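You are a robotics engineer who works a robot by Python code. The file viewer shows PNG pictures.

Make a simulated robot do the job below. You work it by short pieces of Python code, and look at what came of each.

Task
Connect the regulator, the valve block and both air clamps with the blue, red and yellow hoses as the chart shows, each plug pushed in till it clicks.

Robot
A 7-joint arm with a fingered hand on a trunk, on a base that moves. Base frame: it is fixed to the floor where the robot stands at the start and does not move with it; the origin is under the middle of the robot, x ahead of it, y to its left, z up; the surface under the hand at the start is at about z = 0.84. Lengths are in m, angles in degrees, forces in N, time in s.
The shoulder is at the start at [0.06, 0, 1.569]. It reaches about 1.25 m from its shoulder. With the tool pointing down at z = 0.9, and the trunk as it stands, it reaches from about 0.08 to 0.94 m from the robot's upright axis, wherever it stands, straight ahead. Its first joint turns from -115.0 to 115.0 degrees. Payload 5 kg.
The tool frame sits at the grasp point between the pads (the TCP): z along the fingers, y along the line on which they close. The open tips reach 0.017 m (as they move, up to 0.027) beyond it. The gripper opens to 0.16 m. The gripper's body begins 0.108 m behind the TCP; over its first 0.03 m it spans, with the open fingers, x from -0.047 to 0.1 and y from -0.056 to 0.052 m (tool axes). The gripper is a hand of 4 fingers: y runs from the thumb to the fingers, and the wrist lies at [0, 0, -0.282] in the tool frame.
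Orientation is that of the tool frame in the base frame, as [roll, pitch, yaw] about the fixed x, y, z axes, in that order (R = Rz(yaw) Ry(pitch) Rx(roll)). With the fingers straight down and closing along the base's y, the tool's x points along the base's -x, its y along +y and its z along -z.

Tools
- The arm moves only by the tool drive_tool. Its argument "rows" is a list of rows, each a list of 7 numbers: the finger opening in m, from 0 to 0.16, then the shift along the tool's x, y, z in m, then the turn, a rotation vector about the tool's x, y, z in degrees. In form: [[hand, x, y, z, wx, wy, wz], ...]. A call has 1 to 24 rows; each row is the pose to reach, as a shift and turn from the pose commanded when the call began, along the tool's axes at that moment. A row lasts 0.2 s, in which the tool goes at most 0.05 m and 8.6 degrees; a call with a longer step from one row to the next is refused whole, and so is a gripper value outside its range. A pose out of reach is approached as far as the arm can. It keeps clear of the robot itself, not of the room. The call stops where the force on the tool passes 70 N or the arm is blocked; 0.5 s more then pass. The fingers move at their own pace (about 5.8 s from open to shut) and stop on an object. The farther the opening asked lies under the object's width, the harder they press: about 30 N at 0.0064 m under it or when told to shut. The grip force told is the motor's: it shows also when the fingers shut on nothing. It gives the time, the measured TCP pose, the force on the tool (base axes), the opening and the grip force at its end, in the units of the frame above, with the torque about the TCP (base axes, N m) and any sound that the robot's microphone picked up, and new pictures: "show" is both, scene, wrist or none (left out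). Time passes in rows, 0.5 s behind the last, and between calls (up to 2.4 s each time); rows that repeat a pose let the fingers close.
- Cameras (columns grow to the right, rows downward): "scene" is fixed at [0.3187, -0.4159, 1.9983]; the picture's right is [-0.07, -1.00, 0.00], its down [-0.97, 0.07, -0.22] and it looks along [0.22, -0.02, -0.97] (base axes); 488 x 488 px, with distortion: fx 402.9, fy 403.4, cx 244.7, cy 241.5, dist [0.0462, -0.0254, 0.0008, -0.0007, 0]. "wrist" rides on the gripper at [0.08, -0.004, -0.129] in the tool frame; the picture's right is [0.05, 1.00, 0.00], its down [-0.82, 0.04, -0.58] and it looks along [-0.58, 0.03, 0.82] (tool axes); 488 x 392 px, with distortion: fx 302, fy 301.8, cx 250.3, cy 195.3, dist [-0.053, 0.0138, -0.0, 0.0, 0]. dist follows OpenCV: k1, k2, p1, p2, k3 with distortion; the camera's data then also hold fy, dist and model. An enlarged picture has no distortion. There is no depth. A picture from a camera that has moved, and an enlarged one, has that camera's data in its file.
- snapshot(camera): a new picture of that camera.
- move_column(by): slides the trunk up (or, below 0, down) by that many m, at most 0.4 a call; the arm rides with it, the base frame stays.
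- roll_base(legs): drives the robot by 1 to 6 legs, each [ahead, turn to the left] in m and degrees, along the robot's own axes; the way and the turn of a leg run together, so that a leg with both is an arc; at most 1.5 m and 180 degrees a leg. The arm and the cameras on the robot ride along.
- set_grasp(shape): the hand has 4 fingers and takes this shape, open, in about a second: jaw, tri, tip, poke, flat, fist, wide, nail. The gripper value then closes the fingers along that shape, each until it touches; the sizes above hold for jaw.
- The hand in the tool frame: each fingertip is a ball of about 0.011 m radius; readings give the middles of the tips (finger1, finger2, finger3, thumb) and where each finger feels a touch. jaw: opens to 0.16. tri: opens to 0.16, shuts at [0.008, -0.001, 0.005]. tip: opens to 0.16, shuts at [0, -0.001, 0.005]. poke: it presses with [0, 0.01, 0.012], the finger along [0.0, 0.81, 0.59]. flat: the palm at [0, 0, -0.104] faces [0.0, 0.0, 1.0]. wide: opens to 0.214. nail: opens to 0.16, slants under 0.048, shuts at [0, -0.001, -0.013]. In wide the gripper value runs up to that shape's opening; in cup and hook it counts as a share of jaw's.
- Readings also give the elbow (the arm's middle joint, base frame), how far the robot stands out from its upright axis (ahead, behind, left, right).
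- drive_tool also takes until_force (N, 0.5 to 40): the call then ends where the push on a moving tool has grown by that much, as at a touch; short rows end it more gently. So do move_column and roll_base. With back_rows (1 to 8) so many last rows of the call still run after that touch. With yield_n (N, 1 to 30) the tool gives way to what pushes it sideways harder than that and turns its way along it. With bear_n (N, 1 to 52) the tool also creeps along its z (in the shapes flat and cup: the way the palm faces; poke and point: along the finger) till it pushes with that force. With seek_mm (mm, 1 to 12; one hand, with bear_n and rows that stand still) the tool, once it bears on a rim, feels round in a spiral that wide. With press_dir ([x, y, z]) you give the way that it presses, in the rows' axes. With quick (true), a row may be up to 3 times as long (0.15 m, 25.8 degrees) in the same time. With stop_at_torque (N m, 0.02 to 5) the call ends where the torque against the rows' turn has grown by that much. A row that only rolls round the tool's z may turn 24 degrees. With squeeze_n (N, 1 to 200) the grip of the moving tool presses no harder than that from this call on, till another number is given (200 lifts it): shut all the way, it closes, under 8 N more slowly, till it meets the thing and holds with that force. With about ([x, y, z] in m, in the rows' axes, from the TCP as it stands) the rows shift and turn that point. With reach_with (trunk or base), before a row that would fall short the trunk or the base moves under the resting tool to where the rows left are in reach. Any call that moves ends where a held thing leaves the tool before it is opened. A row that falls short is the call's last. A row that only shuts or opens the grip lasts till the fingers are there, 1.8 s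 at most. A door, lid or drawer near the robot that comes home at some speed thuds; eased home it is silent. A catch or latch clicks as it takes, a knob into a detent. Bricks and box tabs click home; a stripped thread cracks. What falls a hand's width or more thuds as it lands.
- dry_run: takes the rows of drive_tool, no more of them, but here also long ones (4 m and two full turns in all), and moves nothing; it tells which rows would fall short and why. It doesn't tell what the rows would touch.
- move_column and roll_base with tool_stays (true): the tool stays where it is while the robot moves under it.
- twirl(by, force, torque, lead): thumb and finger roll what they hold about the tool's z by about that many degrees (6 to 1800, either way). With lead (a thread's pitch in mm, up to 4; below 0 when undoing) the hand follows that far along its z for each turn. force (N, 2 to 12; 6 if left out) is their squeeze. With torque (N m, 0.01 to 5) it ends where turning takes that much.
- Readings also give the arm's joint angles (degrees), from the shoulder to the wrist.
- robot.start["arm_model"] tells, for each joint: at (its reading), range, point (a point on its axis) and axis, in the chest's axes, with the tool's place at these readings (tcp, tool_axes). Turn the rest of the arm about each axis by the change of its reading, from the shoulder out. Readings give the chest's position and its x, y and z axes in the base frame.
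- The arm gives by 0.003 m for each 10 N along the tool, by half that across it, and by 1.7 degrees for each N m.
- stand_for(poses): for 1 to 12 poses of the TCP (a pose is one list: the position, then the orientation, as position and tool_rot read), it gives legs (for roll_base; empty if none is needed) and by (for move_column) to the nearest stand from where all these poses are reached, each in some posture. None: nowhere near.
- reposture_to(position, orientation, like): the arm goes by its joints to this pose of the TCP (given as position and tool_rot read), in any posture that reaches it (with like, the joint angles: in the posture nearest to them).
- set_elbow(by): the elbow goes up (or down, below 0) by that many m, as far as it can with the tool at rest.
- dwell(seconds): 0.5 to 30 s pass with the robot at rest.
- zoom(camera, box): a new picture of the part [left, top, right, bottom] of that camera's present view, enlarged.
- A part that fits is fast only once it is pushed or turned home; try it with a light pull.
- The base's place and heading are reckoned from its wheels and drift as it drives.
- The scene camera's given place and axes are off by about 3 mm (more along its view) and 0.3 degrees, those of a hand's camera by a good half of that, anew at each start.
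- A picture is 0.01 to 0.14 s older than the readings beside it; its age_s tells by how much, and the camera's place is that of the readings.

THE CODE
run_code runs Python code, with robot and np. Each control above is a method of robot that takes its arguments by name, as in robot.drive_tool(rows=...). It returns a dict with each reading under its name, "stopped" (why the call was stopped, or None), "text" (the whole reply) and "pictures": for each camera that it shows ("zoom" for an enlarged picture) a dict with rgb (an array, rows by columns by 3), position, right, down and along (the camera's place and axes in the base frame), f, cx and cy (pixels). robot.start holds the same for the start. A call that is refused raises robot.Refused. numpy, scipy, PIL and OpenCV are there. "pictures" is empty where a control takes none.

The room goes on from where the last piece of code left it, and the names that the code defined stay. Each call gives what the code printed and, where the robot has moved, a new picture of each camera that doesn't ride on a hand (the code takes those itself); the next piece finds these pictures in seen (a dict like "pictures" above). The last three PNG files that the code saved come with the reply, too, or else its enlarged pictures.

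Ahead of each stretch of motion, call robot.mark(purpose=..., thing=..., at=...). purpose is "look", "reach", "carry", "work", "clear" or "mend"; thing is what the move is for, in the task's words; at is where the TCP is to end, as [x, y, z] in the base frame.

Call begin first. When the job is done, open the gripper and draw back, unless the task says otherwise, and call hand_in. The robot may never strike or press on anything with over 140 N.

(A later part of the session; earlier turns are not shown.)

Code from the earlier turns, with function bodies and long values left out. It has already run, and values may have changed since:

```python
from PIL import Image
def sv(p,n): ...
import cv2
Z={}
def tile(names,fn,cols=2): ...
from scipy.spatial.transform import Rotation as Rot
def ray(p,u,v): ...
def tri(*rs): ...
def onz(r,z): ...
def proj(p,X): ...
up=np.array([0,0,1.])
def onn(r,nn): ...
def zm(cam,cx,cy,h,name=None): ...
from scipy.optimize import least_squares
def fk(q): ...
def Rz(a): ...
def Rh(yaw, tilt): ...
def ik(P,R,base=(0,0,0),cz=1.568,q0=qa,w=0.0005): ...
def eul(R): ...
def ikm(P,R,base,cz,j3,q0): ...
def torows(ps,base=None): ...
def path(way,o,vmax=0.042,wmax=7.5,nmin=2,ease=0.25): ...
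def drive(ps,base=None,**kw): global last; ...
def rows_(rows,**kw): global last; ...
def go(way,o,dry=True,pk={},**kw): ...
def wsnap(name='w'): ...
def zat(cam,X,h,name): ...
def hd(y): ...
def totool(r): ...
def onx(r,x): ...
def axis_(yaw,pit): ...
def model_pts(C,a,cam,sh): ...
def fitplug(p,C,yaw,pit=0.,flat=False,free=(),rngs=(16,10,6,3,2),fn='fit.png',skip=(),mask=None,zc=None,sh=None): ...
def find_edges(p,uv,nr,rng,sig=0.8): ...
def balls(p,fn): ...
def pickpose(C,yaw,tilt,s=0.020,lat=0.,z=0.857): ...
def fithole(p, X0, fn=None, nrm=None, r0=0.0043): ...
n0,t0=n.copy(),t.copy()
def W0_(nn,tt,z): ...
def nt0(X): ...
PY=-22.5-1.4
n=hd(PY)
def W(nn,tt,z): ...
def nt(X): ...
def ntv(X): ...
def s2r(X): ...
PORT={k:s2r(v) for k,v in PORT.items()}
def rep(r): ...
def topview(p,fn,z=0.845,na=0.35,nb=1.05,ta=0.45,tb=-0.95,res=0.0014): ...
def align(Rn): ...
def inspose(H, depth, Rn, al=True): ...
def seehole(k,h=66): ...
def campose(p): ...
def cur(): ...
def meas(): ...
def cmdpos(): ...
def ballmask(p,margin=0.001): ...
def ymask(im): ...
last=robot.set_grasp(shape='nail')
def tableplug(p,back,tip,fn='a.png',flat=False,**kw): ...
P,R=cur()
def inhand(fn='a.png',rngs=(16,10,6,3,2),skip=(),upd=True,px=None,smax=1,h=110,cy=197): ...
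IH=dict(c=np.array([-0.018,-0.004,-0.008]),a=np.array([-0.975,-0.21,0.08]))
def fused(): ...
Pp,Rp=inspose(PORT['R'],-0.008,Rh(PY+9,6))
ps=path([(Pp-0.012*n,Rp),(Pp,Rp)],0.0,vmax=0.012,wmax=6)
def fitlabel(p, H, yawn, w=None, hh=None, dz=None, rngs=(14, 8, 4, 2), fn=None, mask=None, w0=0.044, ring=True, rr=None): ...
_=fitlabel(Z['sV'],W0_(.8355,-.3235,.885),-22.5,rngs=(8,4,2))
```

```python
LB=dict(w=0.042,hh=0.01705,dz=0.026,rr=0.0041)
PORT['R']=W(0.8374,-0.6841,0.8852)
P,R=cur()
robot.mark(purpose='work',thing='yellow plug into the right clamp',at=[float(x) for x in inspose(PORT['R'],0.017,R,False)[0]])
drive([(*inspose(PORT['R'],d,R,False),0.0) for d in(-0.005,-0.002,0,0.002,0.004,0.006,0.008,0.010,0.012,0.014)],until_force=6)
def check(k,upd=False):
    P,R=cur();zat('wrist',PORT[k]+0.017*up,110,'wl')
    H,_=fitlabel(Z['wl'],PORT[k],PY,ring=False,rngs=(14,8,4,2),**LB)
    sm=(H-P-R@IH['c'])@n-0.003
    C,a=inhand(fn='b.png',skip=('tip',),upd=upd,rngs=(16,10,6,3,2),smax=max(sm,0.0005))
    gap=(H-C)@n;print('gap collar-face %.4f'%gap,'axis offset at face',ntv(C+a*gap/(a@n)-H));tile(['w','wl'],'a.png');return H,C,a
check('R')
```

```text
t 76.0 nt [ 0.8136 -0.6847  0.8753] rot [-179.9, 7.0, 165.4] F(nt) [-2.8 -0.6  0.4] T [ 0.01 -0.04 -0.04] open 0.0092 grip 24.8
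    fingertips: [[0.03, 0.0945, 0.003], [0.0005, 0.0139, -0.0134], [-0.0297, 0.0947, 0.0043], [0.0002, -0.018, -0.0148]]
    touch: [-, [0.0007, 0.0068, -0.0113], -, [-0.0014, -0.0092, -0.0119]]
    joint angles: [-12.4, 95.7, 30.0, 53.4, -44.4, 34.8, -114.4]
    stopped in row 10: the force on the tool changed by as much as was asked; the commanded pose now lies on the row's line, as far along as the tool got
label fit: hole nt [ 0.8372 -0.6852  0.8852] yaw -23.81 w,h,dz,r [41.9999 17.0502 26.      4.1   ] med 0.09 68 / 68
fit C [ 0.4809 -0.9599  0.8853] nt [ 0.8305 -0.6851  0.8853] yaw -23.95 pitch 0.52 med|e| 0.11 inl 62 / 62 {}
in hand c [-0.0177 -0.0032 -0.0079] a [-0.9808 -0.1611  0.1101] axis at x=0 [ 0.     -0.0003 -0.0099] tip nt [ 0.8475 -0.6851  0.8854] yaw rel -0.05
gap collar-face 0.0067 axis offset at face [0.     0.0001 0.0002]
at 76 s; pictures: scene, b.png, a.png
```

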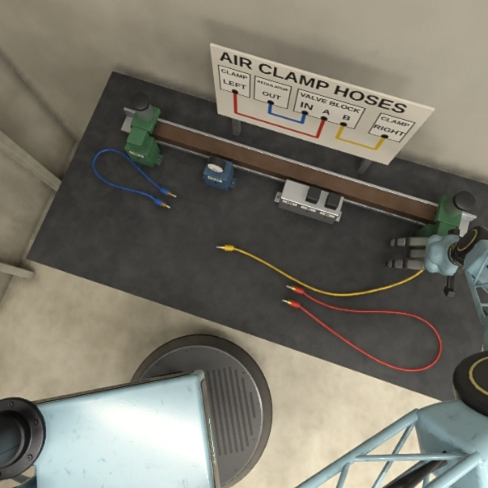

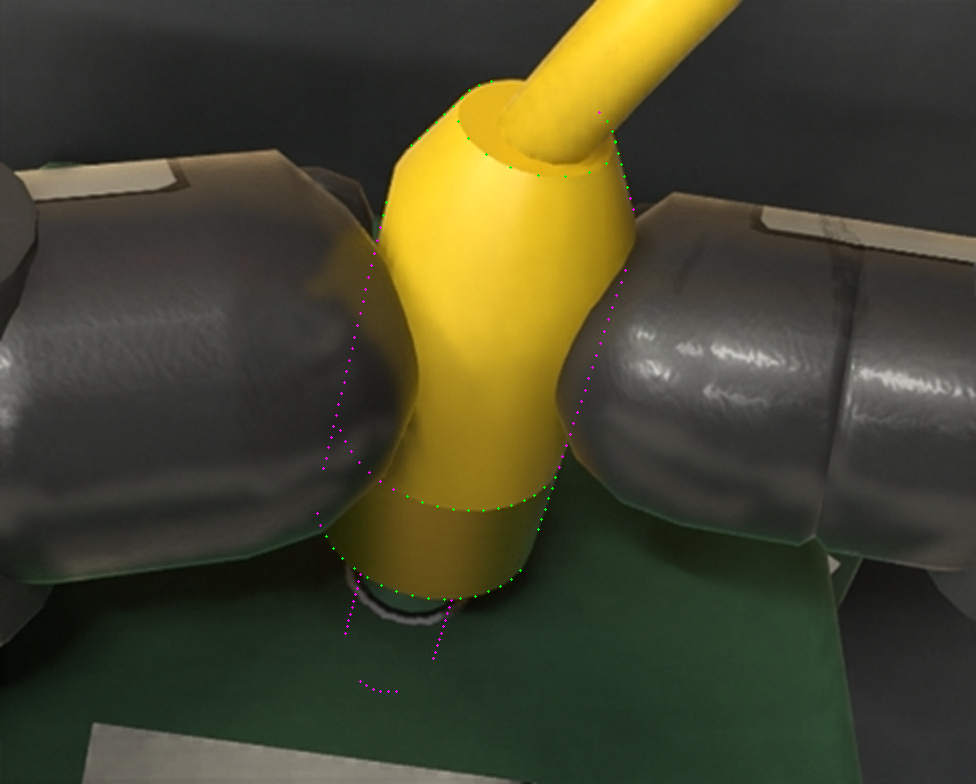

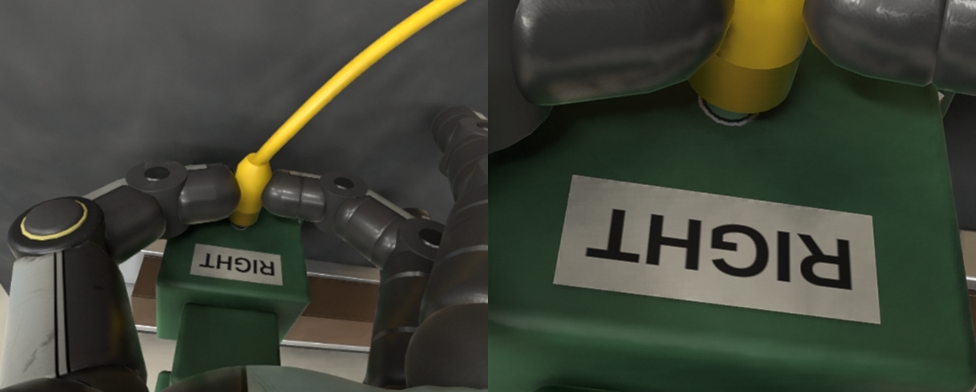

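```python
P,R=cur()
drive([(P+n*d,R,0.0) for d in(0.0015,0.003,0.0045,0.006,0.007,0.008,0.009)],until_force=22,squeeze_n=30)
check('R')
```

```text
t 77.7 nt [ 0.8197 -0.6849  0.8753] rot [-179.9, 7.0, 165.3] F(nt) [-9.9 -0.7  0.9] T [-0.01 -0.1  -0.01] open 0.009 grip 30.4
    fingertips: [[0.03, 0.0945, 0.003], [0.0005, 0.0139, -0.0134], [-0.0297, 0.0947, 0.0043], [-0.0002, -0.0173, -0.0152]]
    touch: [-, [0.0009, 0.0073, -0.0119], -, [-0.0021, -0.0083, -0.0122]]
    joint angles: [-12.9, 96.3, 30.4, 51.8, -44.1, 35.7, -114.9]
    heard: snap
label fit: hole nt [ 0.8374 -0.6848  0.8849] yaw -23.77 w,h,dz,r [42.     17.0501 26.      4.1   ] med 0.05 68 / 68
fit C [ 0.486  -0.9619  0.8853] nt [ 0.836  -0.6848  0.8853] yaw -23.61 pitch -0.25 med|e| 0.18 inl 59 / 60 {}
in hand c [-0.0172 -0.0026 -0.0079] a [-0.9801 -0.1541  0.1255] axis at x=0 [ 0.      0.0001 -0.0101] tip nt [ 0.853  -0.6847  0.8852] yaw rel 0.29
gap collar-face 0.0014 axis offset at face [-0.     -0.      0.0004]
at 78 s; pictures: scene, b.png, a.png
```

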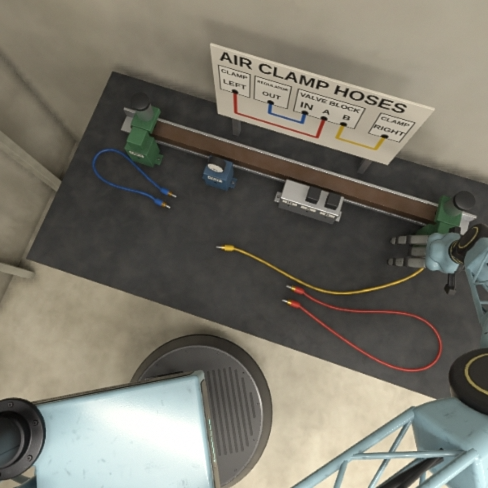

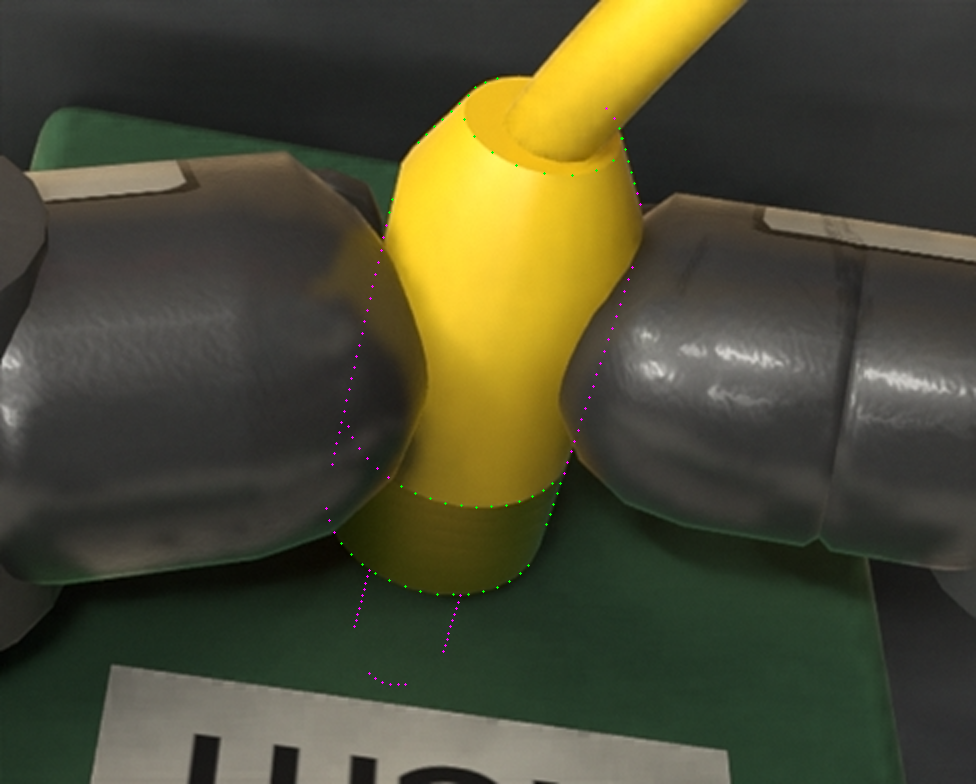

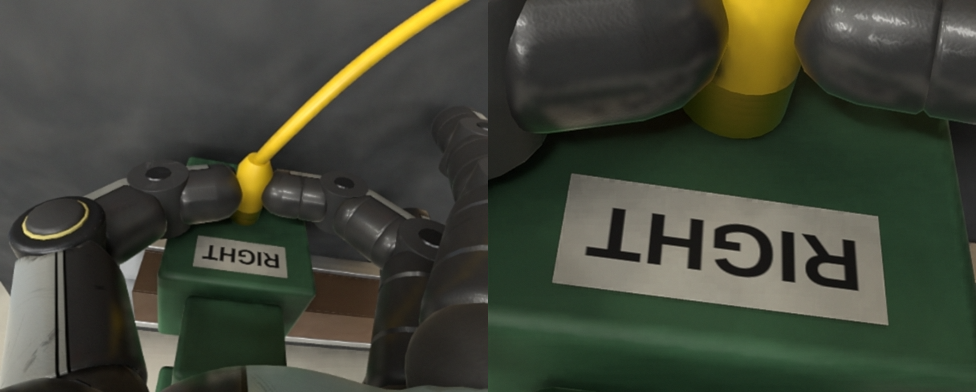

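```python
P,R=cur()
drive([(P-n*d,R,0.0) for d in(0.0018,0.0034,0.0034,0.0034)])
check('R')
```

```text
t 78.6 nt [ 0.8196 -0.6846  0.8754] rot [180.0, 7.1, 165.4] F(nt) [-3.5 -1.4  0. ] T [ 0.06 -0.05 -0.07] open 0.0089 grip 30.4
    mean F(nt) [-3.07 -1.73  0.  ]
    fingertips: [[0.03, 0.0945, 0.003], [0.0005, 0.0139, -0.0134], [-0.0297, 0.0947, 0.0043], [-0.0002, -0.0173, -0.0152]]
    touch: [-, [0.0006, 0.0065, -0.0115], -, [-0.0019, -0.0081, -0.0122]]
    joint angles: [-12.8, 96.2, 30.3, 52.1, -44.2, 35.5, -114.7]
label fit: hole nt [ 0.8374 -0.6847  0.8848] yaw -23.72 w,h,dz,r [42.     17.0501 26.      4.1   ] med 0.01 68 / 68
fit C [ 0.4863 -0.9618  0.8851] nt [ 0.8363 -0.6847  0.8851] yaw -23.87 pitch -0.15 med|e| 0.13 inl 60 / 60 {}
in hand c [-0.0175 -0.0028 -0.0077] a [-0.9796 -0.1584  0.1239] axis at x=0 [ 0.      0.0001 -0.0099] tip nt [ 0.8533 -0.6847  0.8851] yaw rel 0.03
gap collar-face 0.0011 axis offset at face [0.     0.     0.0003]
at 79 s; pictures: scene, b.png, a.png
```

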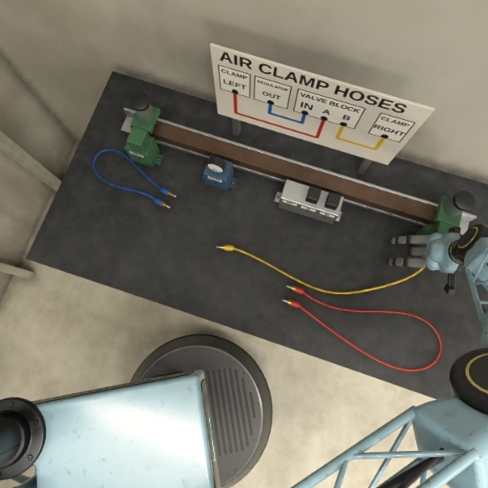

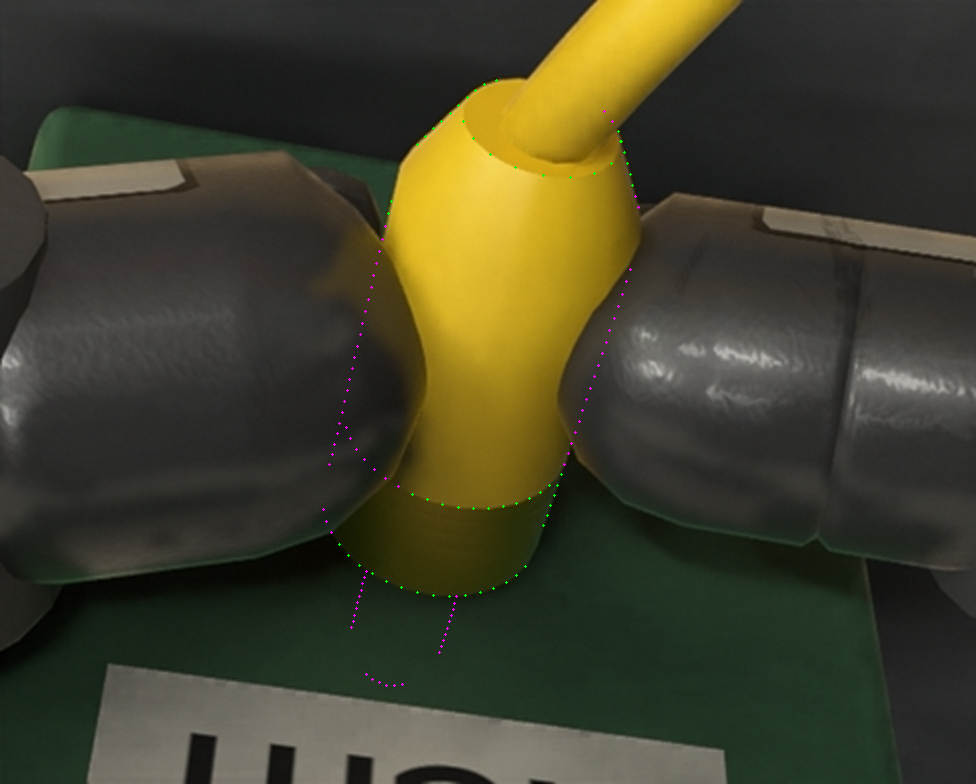

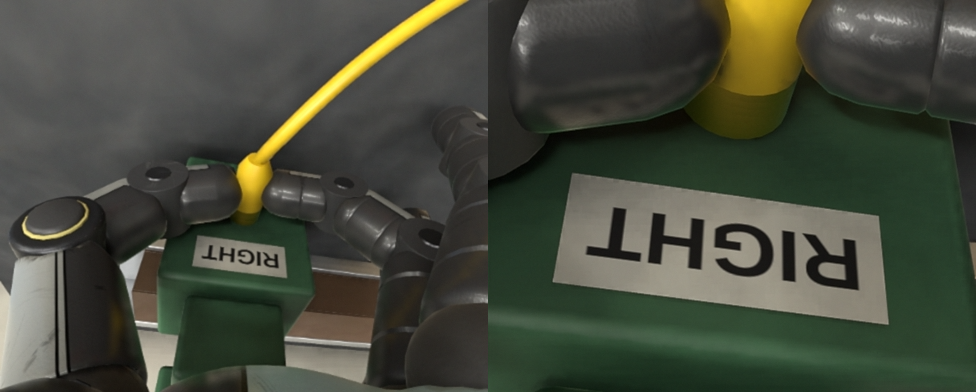

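```python
P,R=cur()
drive([(P-n*d,R,0.0) for d in(0.002,0.004,0.004,0.004)])
check('R');print('cam',nt(cur()[0]),'meas',nt(meas()[0]),'cmd',nt(cmdpos()))
zm('scene',228,247,50,'sy2');Image.fromarray(Z['sy2']['rgb']).save('c.png')
```

```text
t 79.5 nt [ 0.8181 -0.6838  0.8758] rot [180.0, 7.0, 165.4] F(nt) [ 7.5 -1.1 -1.4] T [ 0.03  0.12 -0.09] open 0.0082 grip 29.8
    mean F(nt) [ 8.13 -1.58 -1.24]
    fingertips: [[0.03, 0.0945, 0.003], [0.0005, 0.0139, -0.0134], [-0.0297, 0.0947, 0.0043], [0.0005, -0.0163, -0.0147]]
    touch: [-, [0.0012, 0.0072, -0.012], -, [-0.0023, -0.0078, -0.0119]]
    joint angles: [-12.7, 96.0, 30.2, 52.5, -44.2, 35.3, -114.6]
label fit: hole nt [ 0.8366 -0.6842  0.885 ] yaw -23.91 w,h,dz,r [42.     17.0501 26.      4.1   ] med 0.10 68 / 68
fit C [ 0.4857 -0.9609  0.8853] nt [ 0.8353 -0.6841  0.8853] yaw -24.05 pitch -0.07 med|e| 0.19 inl 57 / 57 {}
in hand c [-0.018  -0.003  -0.0074] a [-0.9794 -0.1618  0.121 ] axis at x=0 [ 0.     -0.     -0.0096] tip nt [ 0.8523 -0.6841  0.8853] yaw rel -0.15
gap collar-face 0.0013 axis offset at face [-0.      0.0001  0.0003]
cam [ 0.8181 -0.6838  0.8758] meas [ 0.8196 -0.6856  0.8761] cmd [ 0.8151 -0.6842  0.8754]
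at 80 s; pictures: scene, b.png, a.png, c.png
```

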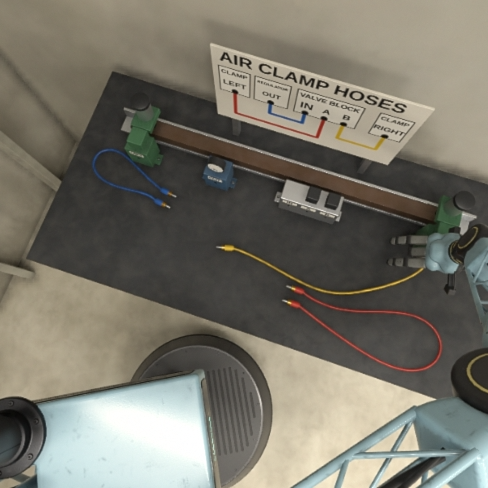

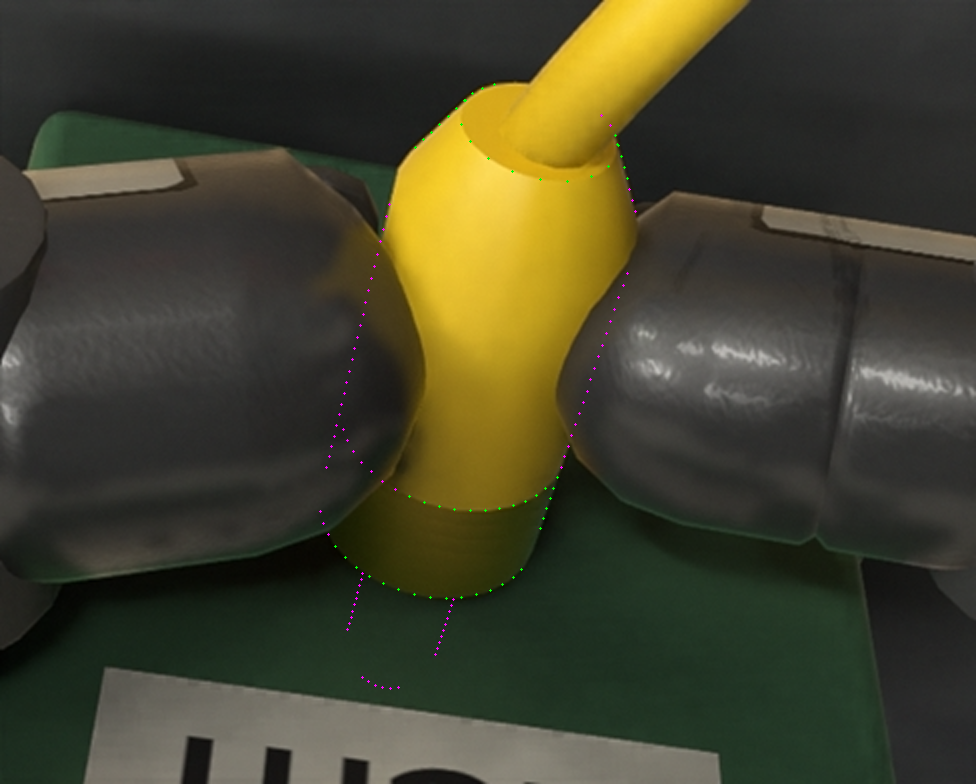

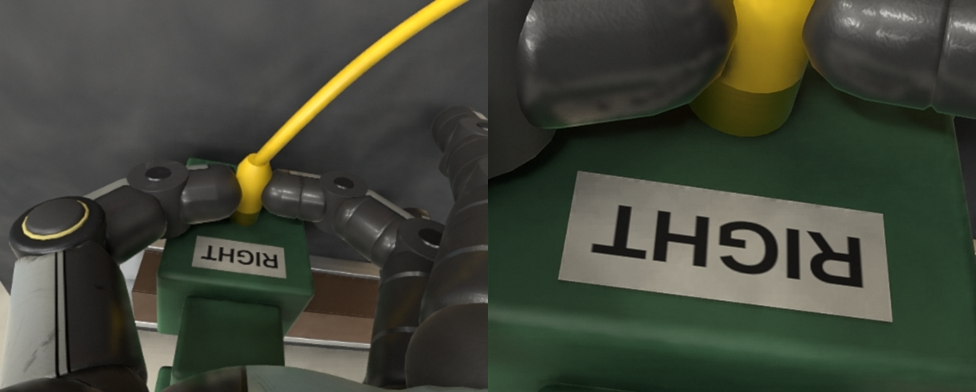

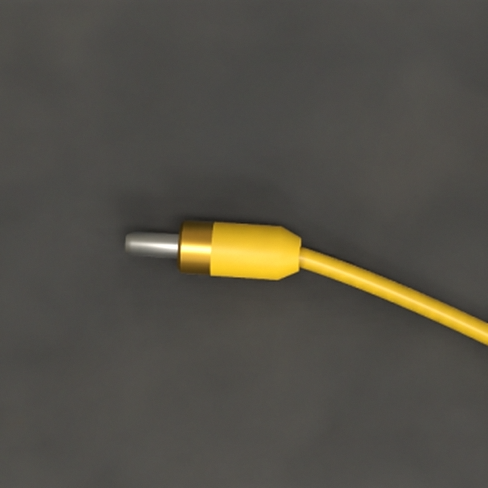

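```python
for nm,uv,x in [('DIP',(340,180),.012),('PIP',(432,237),.013),('tIP',(157,173),.014),('tMCP',(49,220),.016),('openDIP',(443,188),.012)]: print(nm,onx(ray(Z['w'],*uv),x))
zm('scene',412,252,66,'s1');zm('wrist',400,230,140,'w1');zm('wrist',100,210,160,'w2');zm('scene',218,170,40,'s2');tile(['s1','s2','w1','w2'],'a.png')
for nm,uv in [('tl',(66,699-488)),('tr',(416,810-488))]:
    o,d=ray(Z['sV'],*uv);print(nm,nt0(o+d*(0.8356-o@n0)/(d@n0)))
for nm,uv in [('solA bl',(58,286)),('solA br',(180,325)),('solB bl',(268,353)),('solB br',(391,391))]: print(nm,nt0(onz(ray(Z['s5'],*uv),0.925)))
for nm,uv in [('solA tl',(78,243)),('solA tr',(203,282))]:
    o,d=ray(Z['s5'],*uv);print(nm,nt0(o+d*(0.852-o@n0)/(d@n0)))
```

```text
DIP [ 0.012   0.0386 -0.0183]
PIP [ 0.013   0.0618 -0.0543]
tIP [ 0.014  -0.0393 -0.0224]
tMCP [ 0.016  -0.065  -0.0567]
openDIP [ 0.012   0.0843 -0.0209]
tl [ 0.8356 -0.2408  0.9302]
tr [ 0.8356 -0.4064  0.9293]
solA bl [ 0.8501 -0.3082  0.925 ]
solA br [ 0.85   -0.3402  0.925 ]
solB bl [ 0.8499 -0.3632  0.925 ]
solB br [ 0.85   -0.3951  0.925 ]
solA tl [ 0.852  -0.3085  0.9529]
solA tr [ 0.852  -0.3404  0.953 ]
at 80 s; pictures: a.png
```

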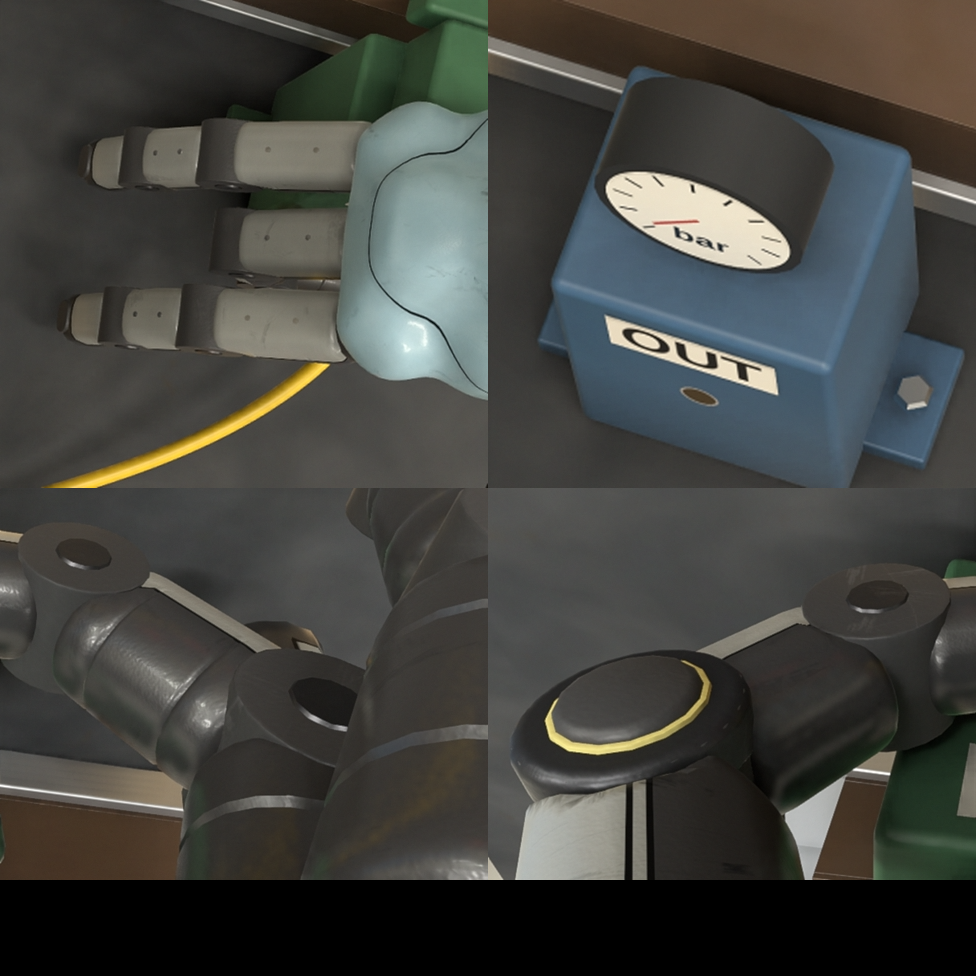

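```python
def handpts(op=0.,spare=1.):
    ch=[];
    def chain(name,pts):
        for (a,ra),(b,rb) in zip(pts[:-1],pts[1:]):
            for u in np.linspace(0,1,7): ch.append((name,np.array(a)*(1-u)+np.array(b)*u,ra*(1-u)+rb*u))
    chain('thumb',[((0,-.0168-op,-.015),.013),((0,-.0395-op,-.0224),.014),((0,-.065-op*.6,-.057),.016),((0,-.04,-.118),.016)])
    chain('f2',[((0,.0139+op,-.0134),.011),((0,.039+op,-.0183),.0118),((0,.062+op*.6,-.054),.013),((0,.04,-.115),.013)])
    A=np.array([(.095,.004),(.087,-.022),(.072,-.061),(.04,-.115)]);B=np.array([(.124,-.0135),(.108,-.034),(.082,-.068),(.04,-.115)]);Q=A*spare+B*(1-spare)
    for nm,x in(('f1',.03),('f3',-.03)): chain(nm,[((x,*q),r) for q,r in zip(Q,(.011,.0118,.013,.013))])
    for x in np.linspace(-.04,.04,9):
        for y in np.linspace(-.045,.045,9): ch.append(('palm',np.array([x,y,-.114]),.01))
    ch.append(('cam',np.array([.088,0,-.135]),.025))
    return np.array([c[0] for c in ch]),np.array([c[1] for c in ch]),np.array([c[2] for c in ch])
def dbox(X,lo,hi):
    lo=np.array(lo);hi=np.array(hi);q=np.maximum(lo-X,X-hi);return np.linalg.norm(np.maximum(q,0),axis=1)+np.minimum(q.max(1),0)
def dcyl(X,tt,z,r,na,nb):
    q=np.c_[np.hypot(X[:,1]-tt,X[:,2]-z)-r,np.maximum(na-X[:,0],X[:,0]-nb)];return np.linalg.norm(np.maximum(q,0),axis=1)+np.minimum(q.max(1),0)
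TP=dict(L=.196,OUT=-.0441,IN=-.2685,A=-.3235,B=-.3785,R=-.684)
def clear(X,r,plugs=()):
    d={'valve':dbox(X,(.8356,-.4075,.84),(.896,-.2395,.93)),'solA':dbox(X,(.849,-.341,.9),(.885,-.307,.956)),'solB':dbox(X,(.849,-.396,.9),(.885,-.362,.956)),
       'reg':dbox(X,(.8356,-.0795,.84),(.896,-.0085,.93)),'gauge':dcyl(X,-.044,.960,.025,.846,.876),'clampL':dbox(X,(.8356,.161,.84),(.896,.231,.93)),'clampL2':dbox(X,(.842,.174,.9),(.99,.218,.972)),
       'flangeL':dbox(X,(.85,.143,.84),(.882,.249,.852)),'flangeO':dbox(X,(.85,-.098,.84),(.882,.01,.852)),'rail':dbox(X,(.914,-.79,.84),(1.0,.3,.853)),'wood':dbox(X,(.924,-.76,.84),(1.0,.27,.885)),'table':X[:,2]-.84}
    for k in plugs: d['plug'+k]=dcyl(X,TP[k],.885,.008,.80,.8356)
    return {k:v-r for k,v in d.items()}
def Rx(a): return Rot.from_euler('x',a,degrees=True).as_matrix()
def inscl(k,s,skew,tilt,roll,plugs=(),op=0.,spare=1.,top=4):
    nm,X,r=handpts(op,spare);R=Rx(roll)@Rh(skew,tilt);X=(X-np.array([0,0,-.0098]))@R.T+np.array([.8356-.0012-s,TP[k],.885])
    out={}
    for o,v in clear(X,r,plugs).items():
        for f in set(nm): out[(str(f),o)]=round(1000*v[nm==f].min(),1)
    return sorted(((float(v),)+k for k,v in out.items()))[:top]
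import itertools
for k,pl,s in(('B',(),.024),('A',('B',),.024),('A',('IN',),.024),('B',('A',),.024),('IN',('A',),.022),('OUT',(),.024),('L',(),.022)):
    print(k,pl)
    for skew in(0,6,9,12,15):
        res=[(inscl(k,s,skew,tl,ro,pl,top=3),tl,ro) for tl in(0,5,10) for ro in range(-12,44,4)]
        b=max(res,key=lambda x:min(x[0][0][0],6)-0.01*abs(x[2])-0.01*x[1]);print('  skew',skew,'tilt',b[1],'roll',b[2],b[0])
```

```text
B ()
  skew 0 tilt 10 roll 40 [(-3.2, 'f3', 'solA'), (-1.4, 'f3', 'valve'), (11.2, 'f3', 'solB')]
  skew 6 tilt 10 roll 40 [(0.9, 'f3', 'valve'), (6.8, 'f3', 'solA'), (10.0, 'thumb', 'valve')]
  skew 9 tilt 10 roll 40 [(3.8, 'f3', 'valve'), (8.3, 'thumb', 'valve'), (11.8, 'f3', 'solA')]
  skew 12 tilt 10 roll 40 [(6.6, 'thumb', 'valve'), (7.6, 'f3', 'valve'), (15.4, 'thumb', 'table')]
  skew 15 tilt 10 roll 16 [(5.4, 'thumb', 'valve'), (7.9, 'f3', 'valve'), (18.4, 'f2', 'valve')]
A ('B',)
  skew 0 tilt 10 roll -12 [(-10.6, 'f3', 'valve'), (-4.1, 'f1', 'table'), (5.8, 'thumb', 'plugB')]
  skew 6 tilt 10 roll -8 [(-2.8, 'f3', 'valve'), (2.6, 'f1', 'table'), (3.0, 'thumb', 'plugB')]
  skew 9 tilt 10 roll -8 [(1.6, 'f3', 'valve'), (2.9, 'f1', 'table'), (3.1, 'thumb', 'plugB')]
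  skew 12 tilt 10 roll -8 [(3.2, 'f1', 'table'), (3.3, 'thumb', 'plugB'), (4.2, 'thumb', 'valve')]
  skew 15 tilt 10 roll -8 [(1.2, 'thumb', 'valve'), (3.5, 'thumb', 'plugB'), (3.6, 'f1', 'table')]
A ('IN',)
  skew 0 tilt 10 roll 40 [(-1.4, 'f3', 'valve'), (9.4, 'palm', 'solB'), (11.2, 'f3', 'solA')]
  skew 6 tilt 10 roll 40 [(0.9, 'f3', 'valve'), (8.4, 'palm', 'solB'), (9.2, 'thumb', 'valve')]
  skew 9 tilt 10 roll 40 [(3.8, 'f3', 'valve'), (7.1, 'thumb', 'valve'), (8.1, 'palm', 'solB')]
  skew 12 tilt 10 roll 12 [(3.7, 'thumb', 'valve'), (4.7, 'f3', 'valve'), (5.6, 'f2', 'plugIN')]
  skew 15 tilt 10 roll 4 [(0.3, 'thumb', 'valve'), (1.6, 'f2', 'plugIN'), (9.8, 'f3', 'valve')]
B ('A',)
  skew 0 tilt 10 roll 40 [(-3.2, 'f3', 'solA'), (-1.4, 'f3', 'valve'), (11.2, 'f3', 'solB')]
  skew 6 tilt 10 roll 40 [(0.9, 'f3', 'valve'), (6.8, 'f3', 'solA'), (10.0, 'thumb', 'valve')]
  skew 9 tilt 10 roll 40 [(3.8, 'f3', 'valve'), (8.3, 'thumb', 'valve'), (11.8, 'f3', 'solA')]
  skew 12 tilt 10 roll 40 [(6.6, 'thumb', 'valve'), (7.6, 'f3', 'valve'), (15.4, 'thumb', 'table')]
  skew 15 tilt 10 roll 16 [(5.4, 'thumb', 'valve'), (7.9, 'f3', 'valve'), (8.5, 'f2', 'plugA')]
IN ('A',)
  skew 0 tilt 0 roll -8 [(3.2, 'thumb', 'plugA'), (7.1, 'f1', 'table'), (7.1, 'f3', 'table')]
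  skew 6 tilt 5 roll -8 [(3.2, 'thumb', 'plugA'), (5.1, 'f1', 'table'), (5.1, 'thumb', 'valve')]
  skew 9 tilt 10 roll -8 [(2.9, 'f1', 'table'), (3.1, 'thumb', 'plugA'), (5.1, 'thumb', 'valve')]
  skew 12 tilt 10 roll -8 [(2.2, 'thumb', 'valve'), (3.2, 'f1', 'table'), (3.3, 'thumb', 'plugA')]
  skew 15 tilt 10 roll -8 [(-0.8, 'thumb', 'valve'), (3.5, 'thumb', 'plugA'), (3.6, 'f1', 'table')]
OUT ()
  skew 0 tilt 10 roll 0 [(7.2, 'palm', 'gauge'), (13.1, 'thumb', 'reg'), (14.8, 'f2', 'reg')]
  skew 6 tilt 10 roll 0 [(7.0, 'palm', 'gauge'), (9.6, 'thumb', 'reg'), (15.2, 'f1', 'table')]
  skew 9 tilt 10 roll 0 [(6.5, 'palm', 'gauge'), (7.5, 'thumb', 'reg'), (15.2, 'f1', 'table')]
  skew 12 tilt 10 roll 12 [(5.9, 'thumb', 'reg'), (9.6, 'palm', 'gauge'), (17.7, 'f2', 'reg')]
  skew 15 tilt 10 roll 16 [(3.9, 'thumb', 'reg'), (11.6, 'palm', 'gauge'), (18.4, 'f2', 'reg')]
L ()
  skew 0 tilt 0 roll 0 [(7.2, 'palm', 'clampL2'), (9.4, 'thumb', 'clampL'), (11.5, 'f2', 'clampL')]
  skew 6 tilt 5 roll 0 [(6.6, 'thumb', 'clampL'), (10.3, 'palm', 'clampL2'), (14.0, 'f2', 'clampL')]
  skew 9 tilt 10 roll 4 [(5.8, 'thumb', 'clampL'), (12.0, 'palm', 'clampL2'), (15.0, 'f2', 'clampL')]
  skew 12 tilt 10 roll 12 [(4.0, 'thumb', 'clampL'), (11.1, 'palm', 'clampL2'), (15.4, 'thumb', 'clampL2')]
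  skew 15 tilt 10 roll 16 [(2.1, 'thumb', 'clampL'), (12.0, 'palm', 'clampL2'), (15.1, 'thumb', 'clampL2')]
at 80 s; pictures: none, as the robot has not moved
```

```python
def sceneplug(p,back,tip,fn=None):
    B=onz(ray(p,*back),.848);T=onz(ray(p,*tip),.848);a=(T-B)/np.linalg.norm(T-B)
    C,y,_,_=fitplug(p,B+(T-B)*35/52,np.degrees(np.arctan2(a[1],a[0])),fn=fn,flat=True,rngs=(8,4,3,2),skip=('end',))
    print('scene plug nt',nt0(C),'yaw rel',y+22.5);C=s2r(C);C[2]=0.849;return C,y+22.5+PY
C,yw=sceneplug(Z['sy2'],(302,256),(125,244))
def nailpose(C,yw,s,skew,tilt,roll):
    R=Rz(yw+skew)@Rx(roll)@Rh(0,tilt);return C-s*hd(yw)-R@np.array([0,0.0004,-0.009]),R
Pg,Rg=nailpose(C,yw,0.0245,24,10,1.5)
P,R=cur()
way=[(P+0.028*up-0.008*n,R),(W(0.735,-0.60,0.925),Rh(PY+28,7)),(W(0.69,-0.28,0.91),Rh(PY+100,9)),(Pg+0.03*up,Rg)]
go(way,0.028,dry='only')
print(ik(Pg,Rg,(0.0173,-0.204,-85.4),1.57,np.array(last['joint angles'])))
```

```text
fit C [ 0.5683 -0.3663  0.848 ] nt [ 0.67  -0.107  0.848] yaw 82.10 pitch -0.00 med|e| 0.12 inl 126 / 132 {}
scene plug nt [ 0.6652 -0.1209  0.848 ] yaw rel 104.59839552576915
23 rows
dry: every row is in reach
fingertips at the last pose, as now bent (base frame): [[0.464, -0.451, 0.864], [0.537, -0.404, 0.883], [0.45, -0.393, 0.874], [0.567, -0.396, 0.883]]
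(array([ -49.,   88.,   21.,   91.,  -56.,   18., -172.]), 0.0)
at 80 s; pictures: scene
```

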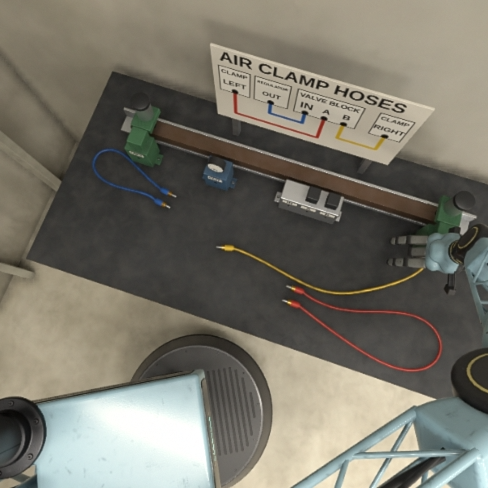

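```python
robot.mark(purpose='clear',thing='yellow plug in the right clamp',at=[float(x) for x in way[0][0]])
rows_([[0.024,-0.002,0,0,0,0,0]])
robot.mark(purpose='reach',thing='yellow hose, second plug',at=[float(x) for x in Pg])
go(way,0.028,dry=False)
cur();zat('wrist',C-0.008*hd(yw),85,'w1')
C,yw,_,_=fitplug(Z['w1'],C,yw,fn='b.png',rngs=(40,25,12,6,3,2),mask=ballmask(Z['w1']));tile(['w','w1'],'a.png')
print('cam',nt(cur()[0]),'meas',nt(meas()[0]),'cmd',nt(cmdpos()))
```

```text
t 80.2 nt [ 0.8173 -0.6836  0.8773] rot [180.0, 7.0, 165.4] F(nt) [3.  0.  1.1] T [0.02 0.05 0.  ] open 0.0111 grip 0.0
    fingertips: [[0.03, 0.0945, 0.003], [-0.0002, 0.0159, -0.0116], [-0.0297, 0.0947, 0.0043], [-0.0001, -0.0195, -0.0143]]
    touch: [-, [0.0022, 0.0063, -0.0117], -, [-0.001, -0.0088, -0.0111]]
    joint angles: [-12.8, 95.9, 30.2, 52.5, -44.2, 35.3, -114.6]
23 rows
t 85.3 nt [ 0.6693 -0.1441  0.8702] rot [178.4, 10.0, -75.3] F(nt) [-0.1  0.7  0.2] T [-0.01 -0.04  0.03] open 0.0288 grip 0.1
    fingertips: [[0.03, 0.1249, -0.0149], [-0.0005, 0.0248, -0.0116], [-0.0298, 0.1241, -0.0154], [0.0, -0.0267, -0.0135]]
    joint angles: [-39.4, 89.4, 32.2, 94.2, -76.6, 29.1, -160.0]
fit C [ 0.5573 -0.3805  0.8495] nt [ 0.6656 -0.1244  0.8495] yaw 81.03 pitch -0.39 med|e| 0.17 inl 110 / 113 {}
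cam [ 0.6693 -0.1441  0.8702] meas [ 0.6691 -0.1438  0.8693] cmd [ 0.6694 -0.1438  0.8693]
at 85 s; pictures: scene, b.png, a.png
```

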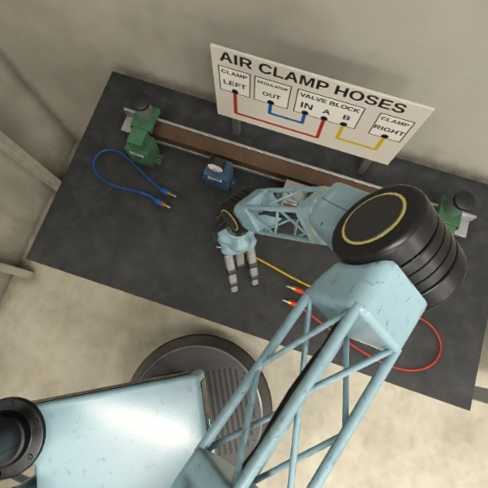

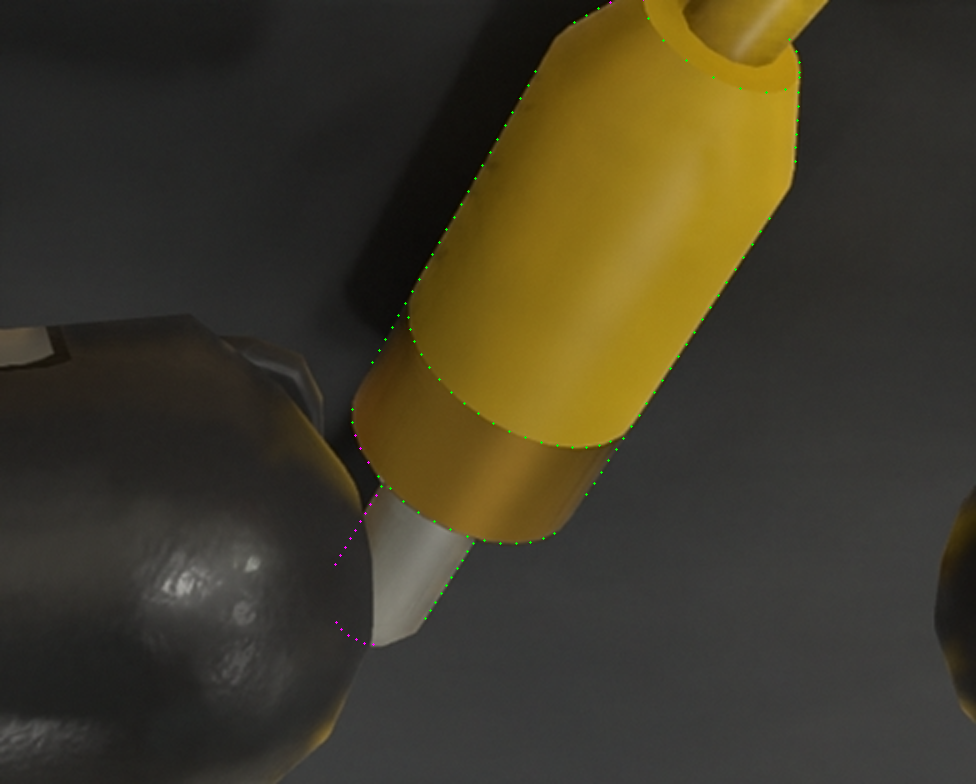

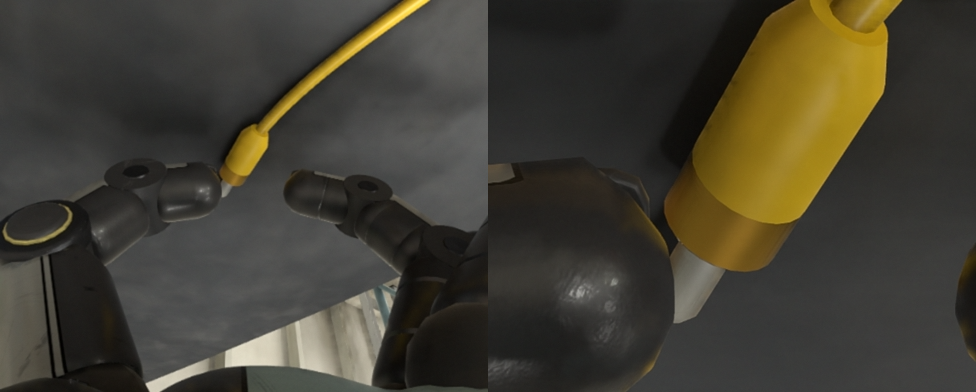

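```python
def descend(Pg,Rg,o=0.028):
    P,R=cur()
    drive([(Pg+z*up,Rg,o) for z in(0.021,0.012,0.007,0.004,0.002,0.0005,-0.0005)],until_force=3)
def pinch(o=0.028):
    rows_([[o,0,0,0,0,0,0]]+[[0,0,0,0,0,0,0]]*2,bear_n=3,squeeze_n=5)
Pg,Rg=nailpose(C,yw,0.0245,24,10,1.5)
descend(Pg,Rg)
assert cur()[0][2]<Pg[2]+0.003
pinch()
a=Rh(0,10).T@hd(-12);IH=dict(c=np.array([0,0,-0.009])+0.0245*a,a=a)
inhand(fn='b.png',rngs=(24,16,10,6,3,2),cy=205);tile(['w','wp'],'a.png')
```

```text
t 87.6 nt [ 0.6712 -0.1464  0.8385] rot [178.3, 10.0, -75.0] F(nt) [-0.6  0.1  1.2] T [ 0.04 -0.06 -0.03] open 0.0289 grip 0.0
    fingertips: [[0.03, 0.1249, -0.0149], [0.0005, 0.025, -0.0123], [-0.0298, 0.1241, -0.0154], [0.0007, -0.0252, -0.0139]]
    touch: [-, -, -, [0.0087, -0.0176, -0.0028]]
    joint angles: [-39.1, 93.2, 32.6, 90.2, -77.6, 29.9, -162.0]
    stopped in row 7: the force on the tool changed by as much as was asked; the commanded pose now lies on the row's line, as far along as the tool got
t 89.8 nt [ 0.67   -0.1475  0.8402] rot [177.7, 10.0, -75.2] F(nt) [-2.2 -1.1  4.8] T [-0.45  0.35 -0.02] open 0.0126 grip 5.0
    mean F(nt) [-0.25 -0.46  2.14]
    fingertips: [[0.0309, 0.1181, -0.0097], [0.0001, 0.0154, -0.0114], [-0.0298, 0.1051, -0.0002], [-0.0001, -0.0197, -0.0142]]
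    touch: [[0.0323, 0.1176, -0.0006], [0.0003, 0.006, -0.0111], [-0.0288, 0.1035, 0.0089], [-0.0033, -0.0114, -0.0096]]
    joint angles: [-39.1, 93.3, 32.7, 90.0, -77.1, 30.5, -162.3]
fit C [ 0.5553 -0.3793  0.849 ] nt [ 0.6633 -0.1241  0.849 ] yaw 86.47 pitch -0.35 med|e| 0.19 inl 85 / 88 {}
in hand c [-0.0236 -0.0091 -0.0052] a [-0.9353 -0.3173  0.1565] axis at x=0 [ 0.     -0.0011 -0.0092] tip nt [ 0.6574 -0.1082  0.8489] yaw rel 110.37
at 90 s; pictures: scene, b.png, a.png
```

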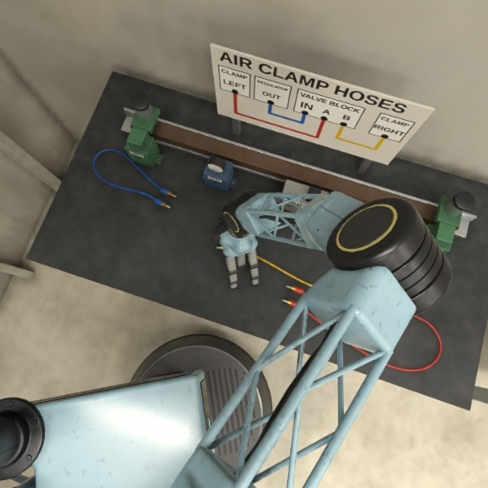

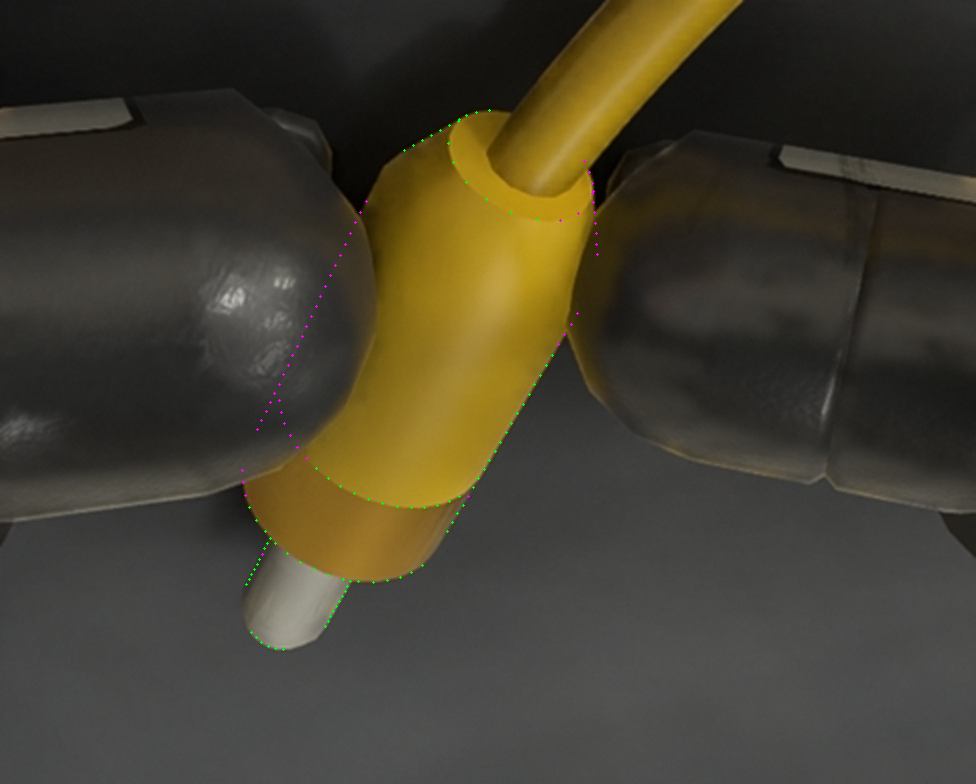

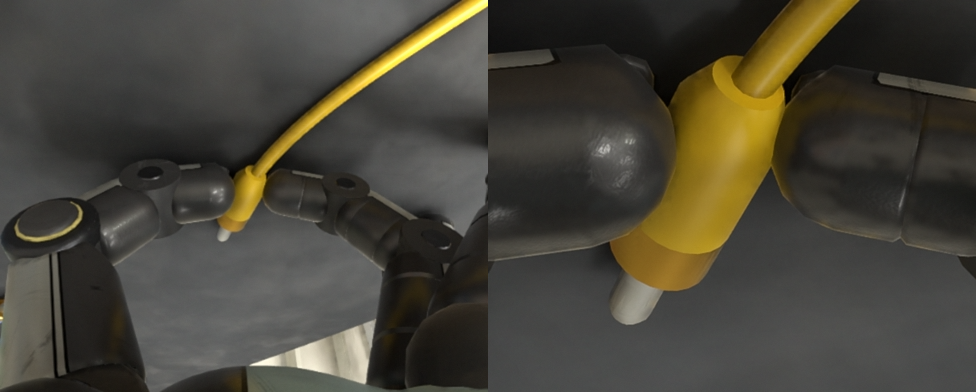

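```python
robot.mark(purpose='carry',thing='yellow hose, second plug to valve port B',at=[float(x) for x in PORT['B']-0.05*n-0.01*up])
P,R=cur()
drive([(P+z*up,R,0.0) for z in (.004,.010,.016,.022,.026)],squeeze_n=28)
inhand(fn='b.png',rngs=(24,16,10,6,3,2),cy=205);tile(['w','wp'],'a.png')
```

```text
t 91.1 nt [ 0.672  -0.1458  0.8652] rot [178.5, 10.3, -75.0] F(nt) [-0.3 -0.6 -0.5] T [-0.02  0.   -0.01] open 0.0084 grip 28.0
    fingertips: [[0.0296, 0.0976, 0.0027], [0.0002, 0.0128, -0.013], [-0.0299, 0.0946, 0.0038], [-0.0001, -0.0195, -0.0142]]
    touch: [-, [0.0013, 0.0059, -0.0125], -, [-0.0011, -0.0102, -0.0108]]
    joint angles: [-38.5, 90.6, 33.0, 93.1, -77.2, 29.9, -161.3]
fit C [ 0.5604 -0.3949  0.885 ] nt [ 0.6743 -0.1364  0.885 ] yaw 87.18 pitch -12.40 med|e| 0.47 inl 27 / 34 {}
in hand c [-0.0094 -0.0072 -0.0186] a [-0.8777 -0.3068  0.3682] axis at x=0 [ 0.     -0.004  -0.0226] tip nt [ 0.6683 -0.1209  0.8814] yaw rel 111.08
at 91 s; pictures: scene, b.png, a.png
```

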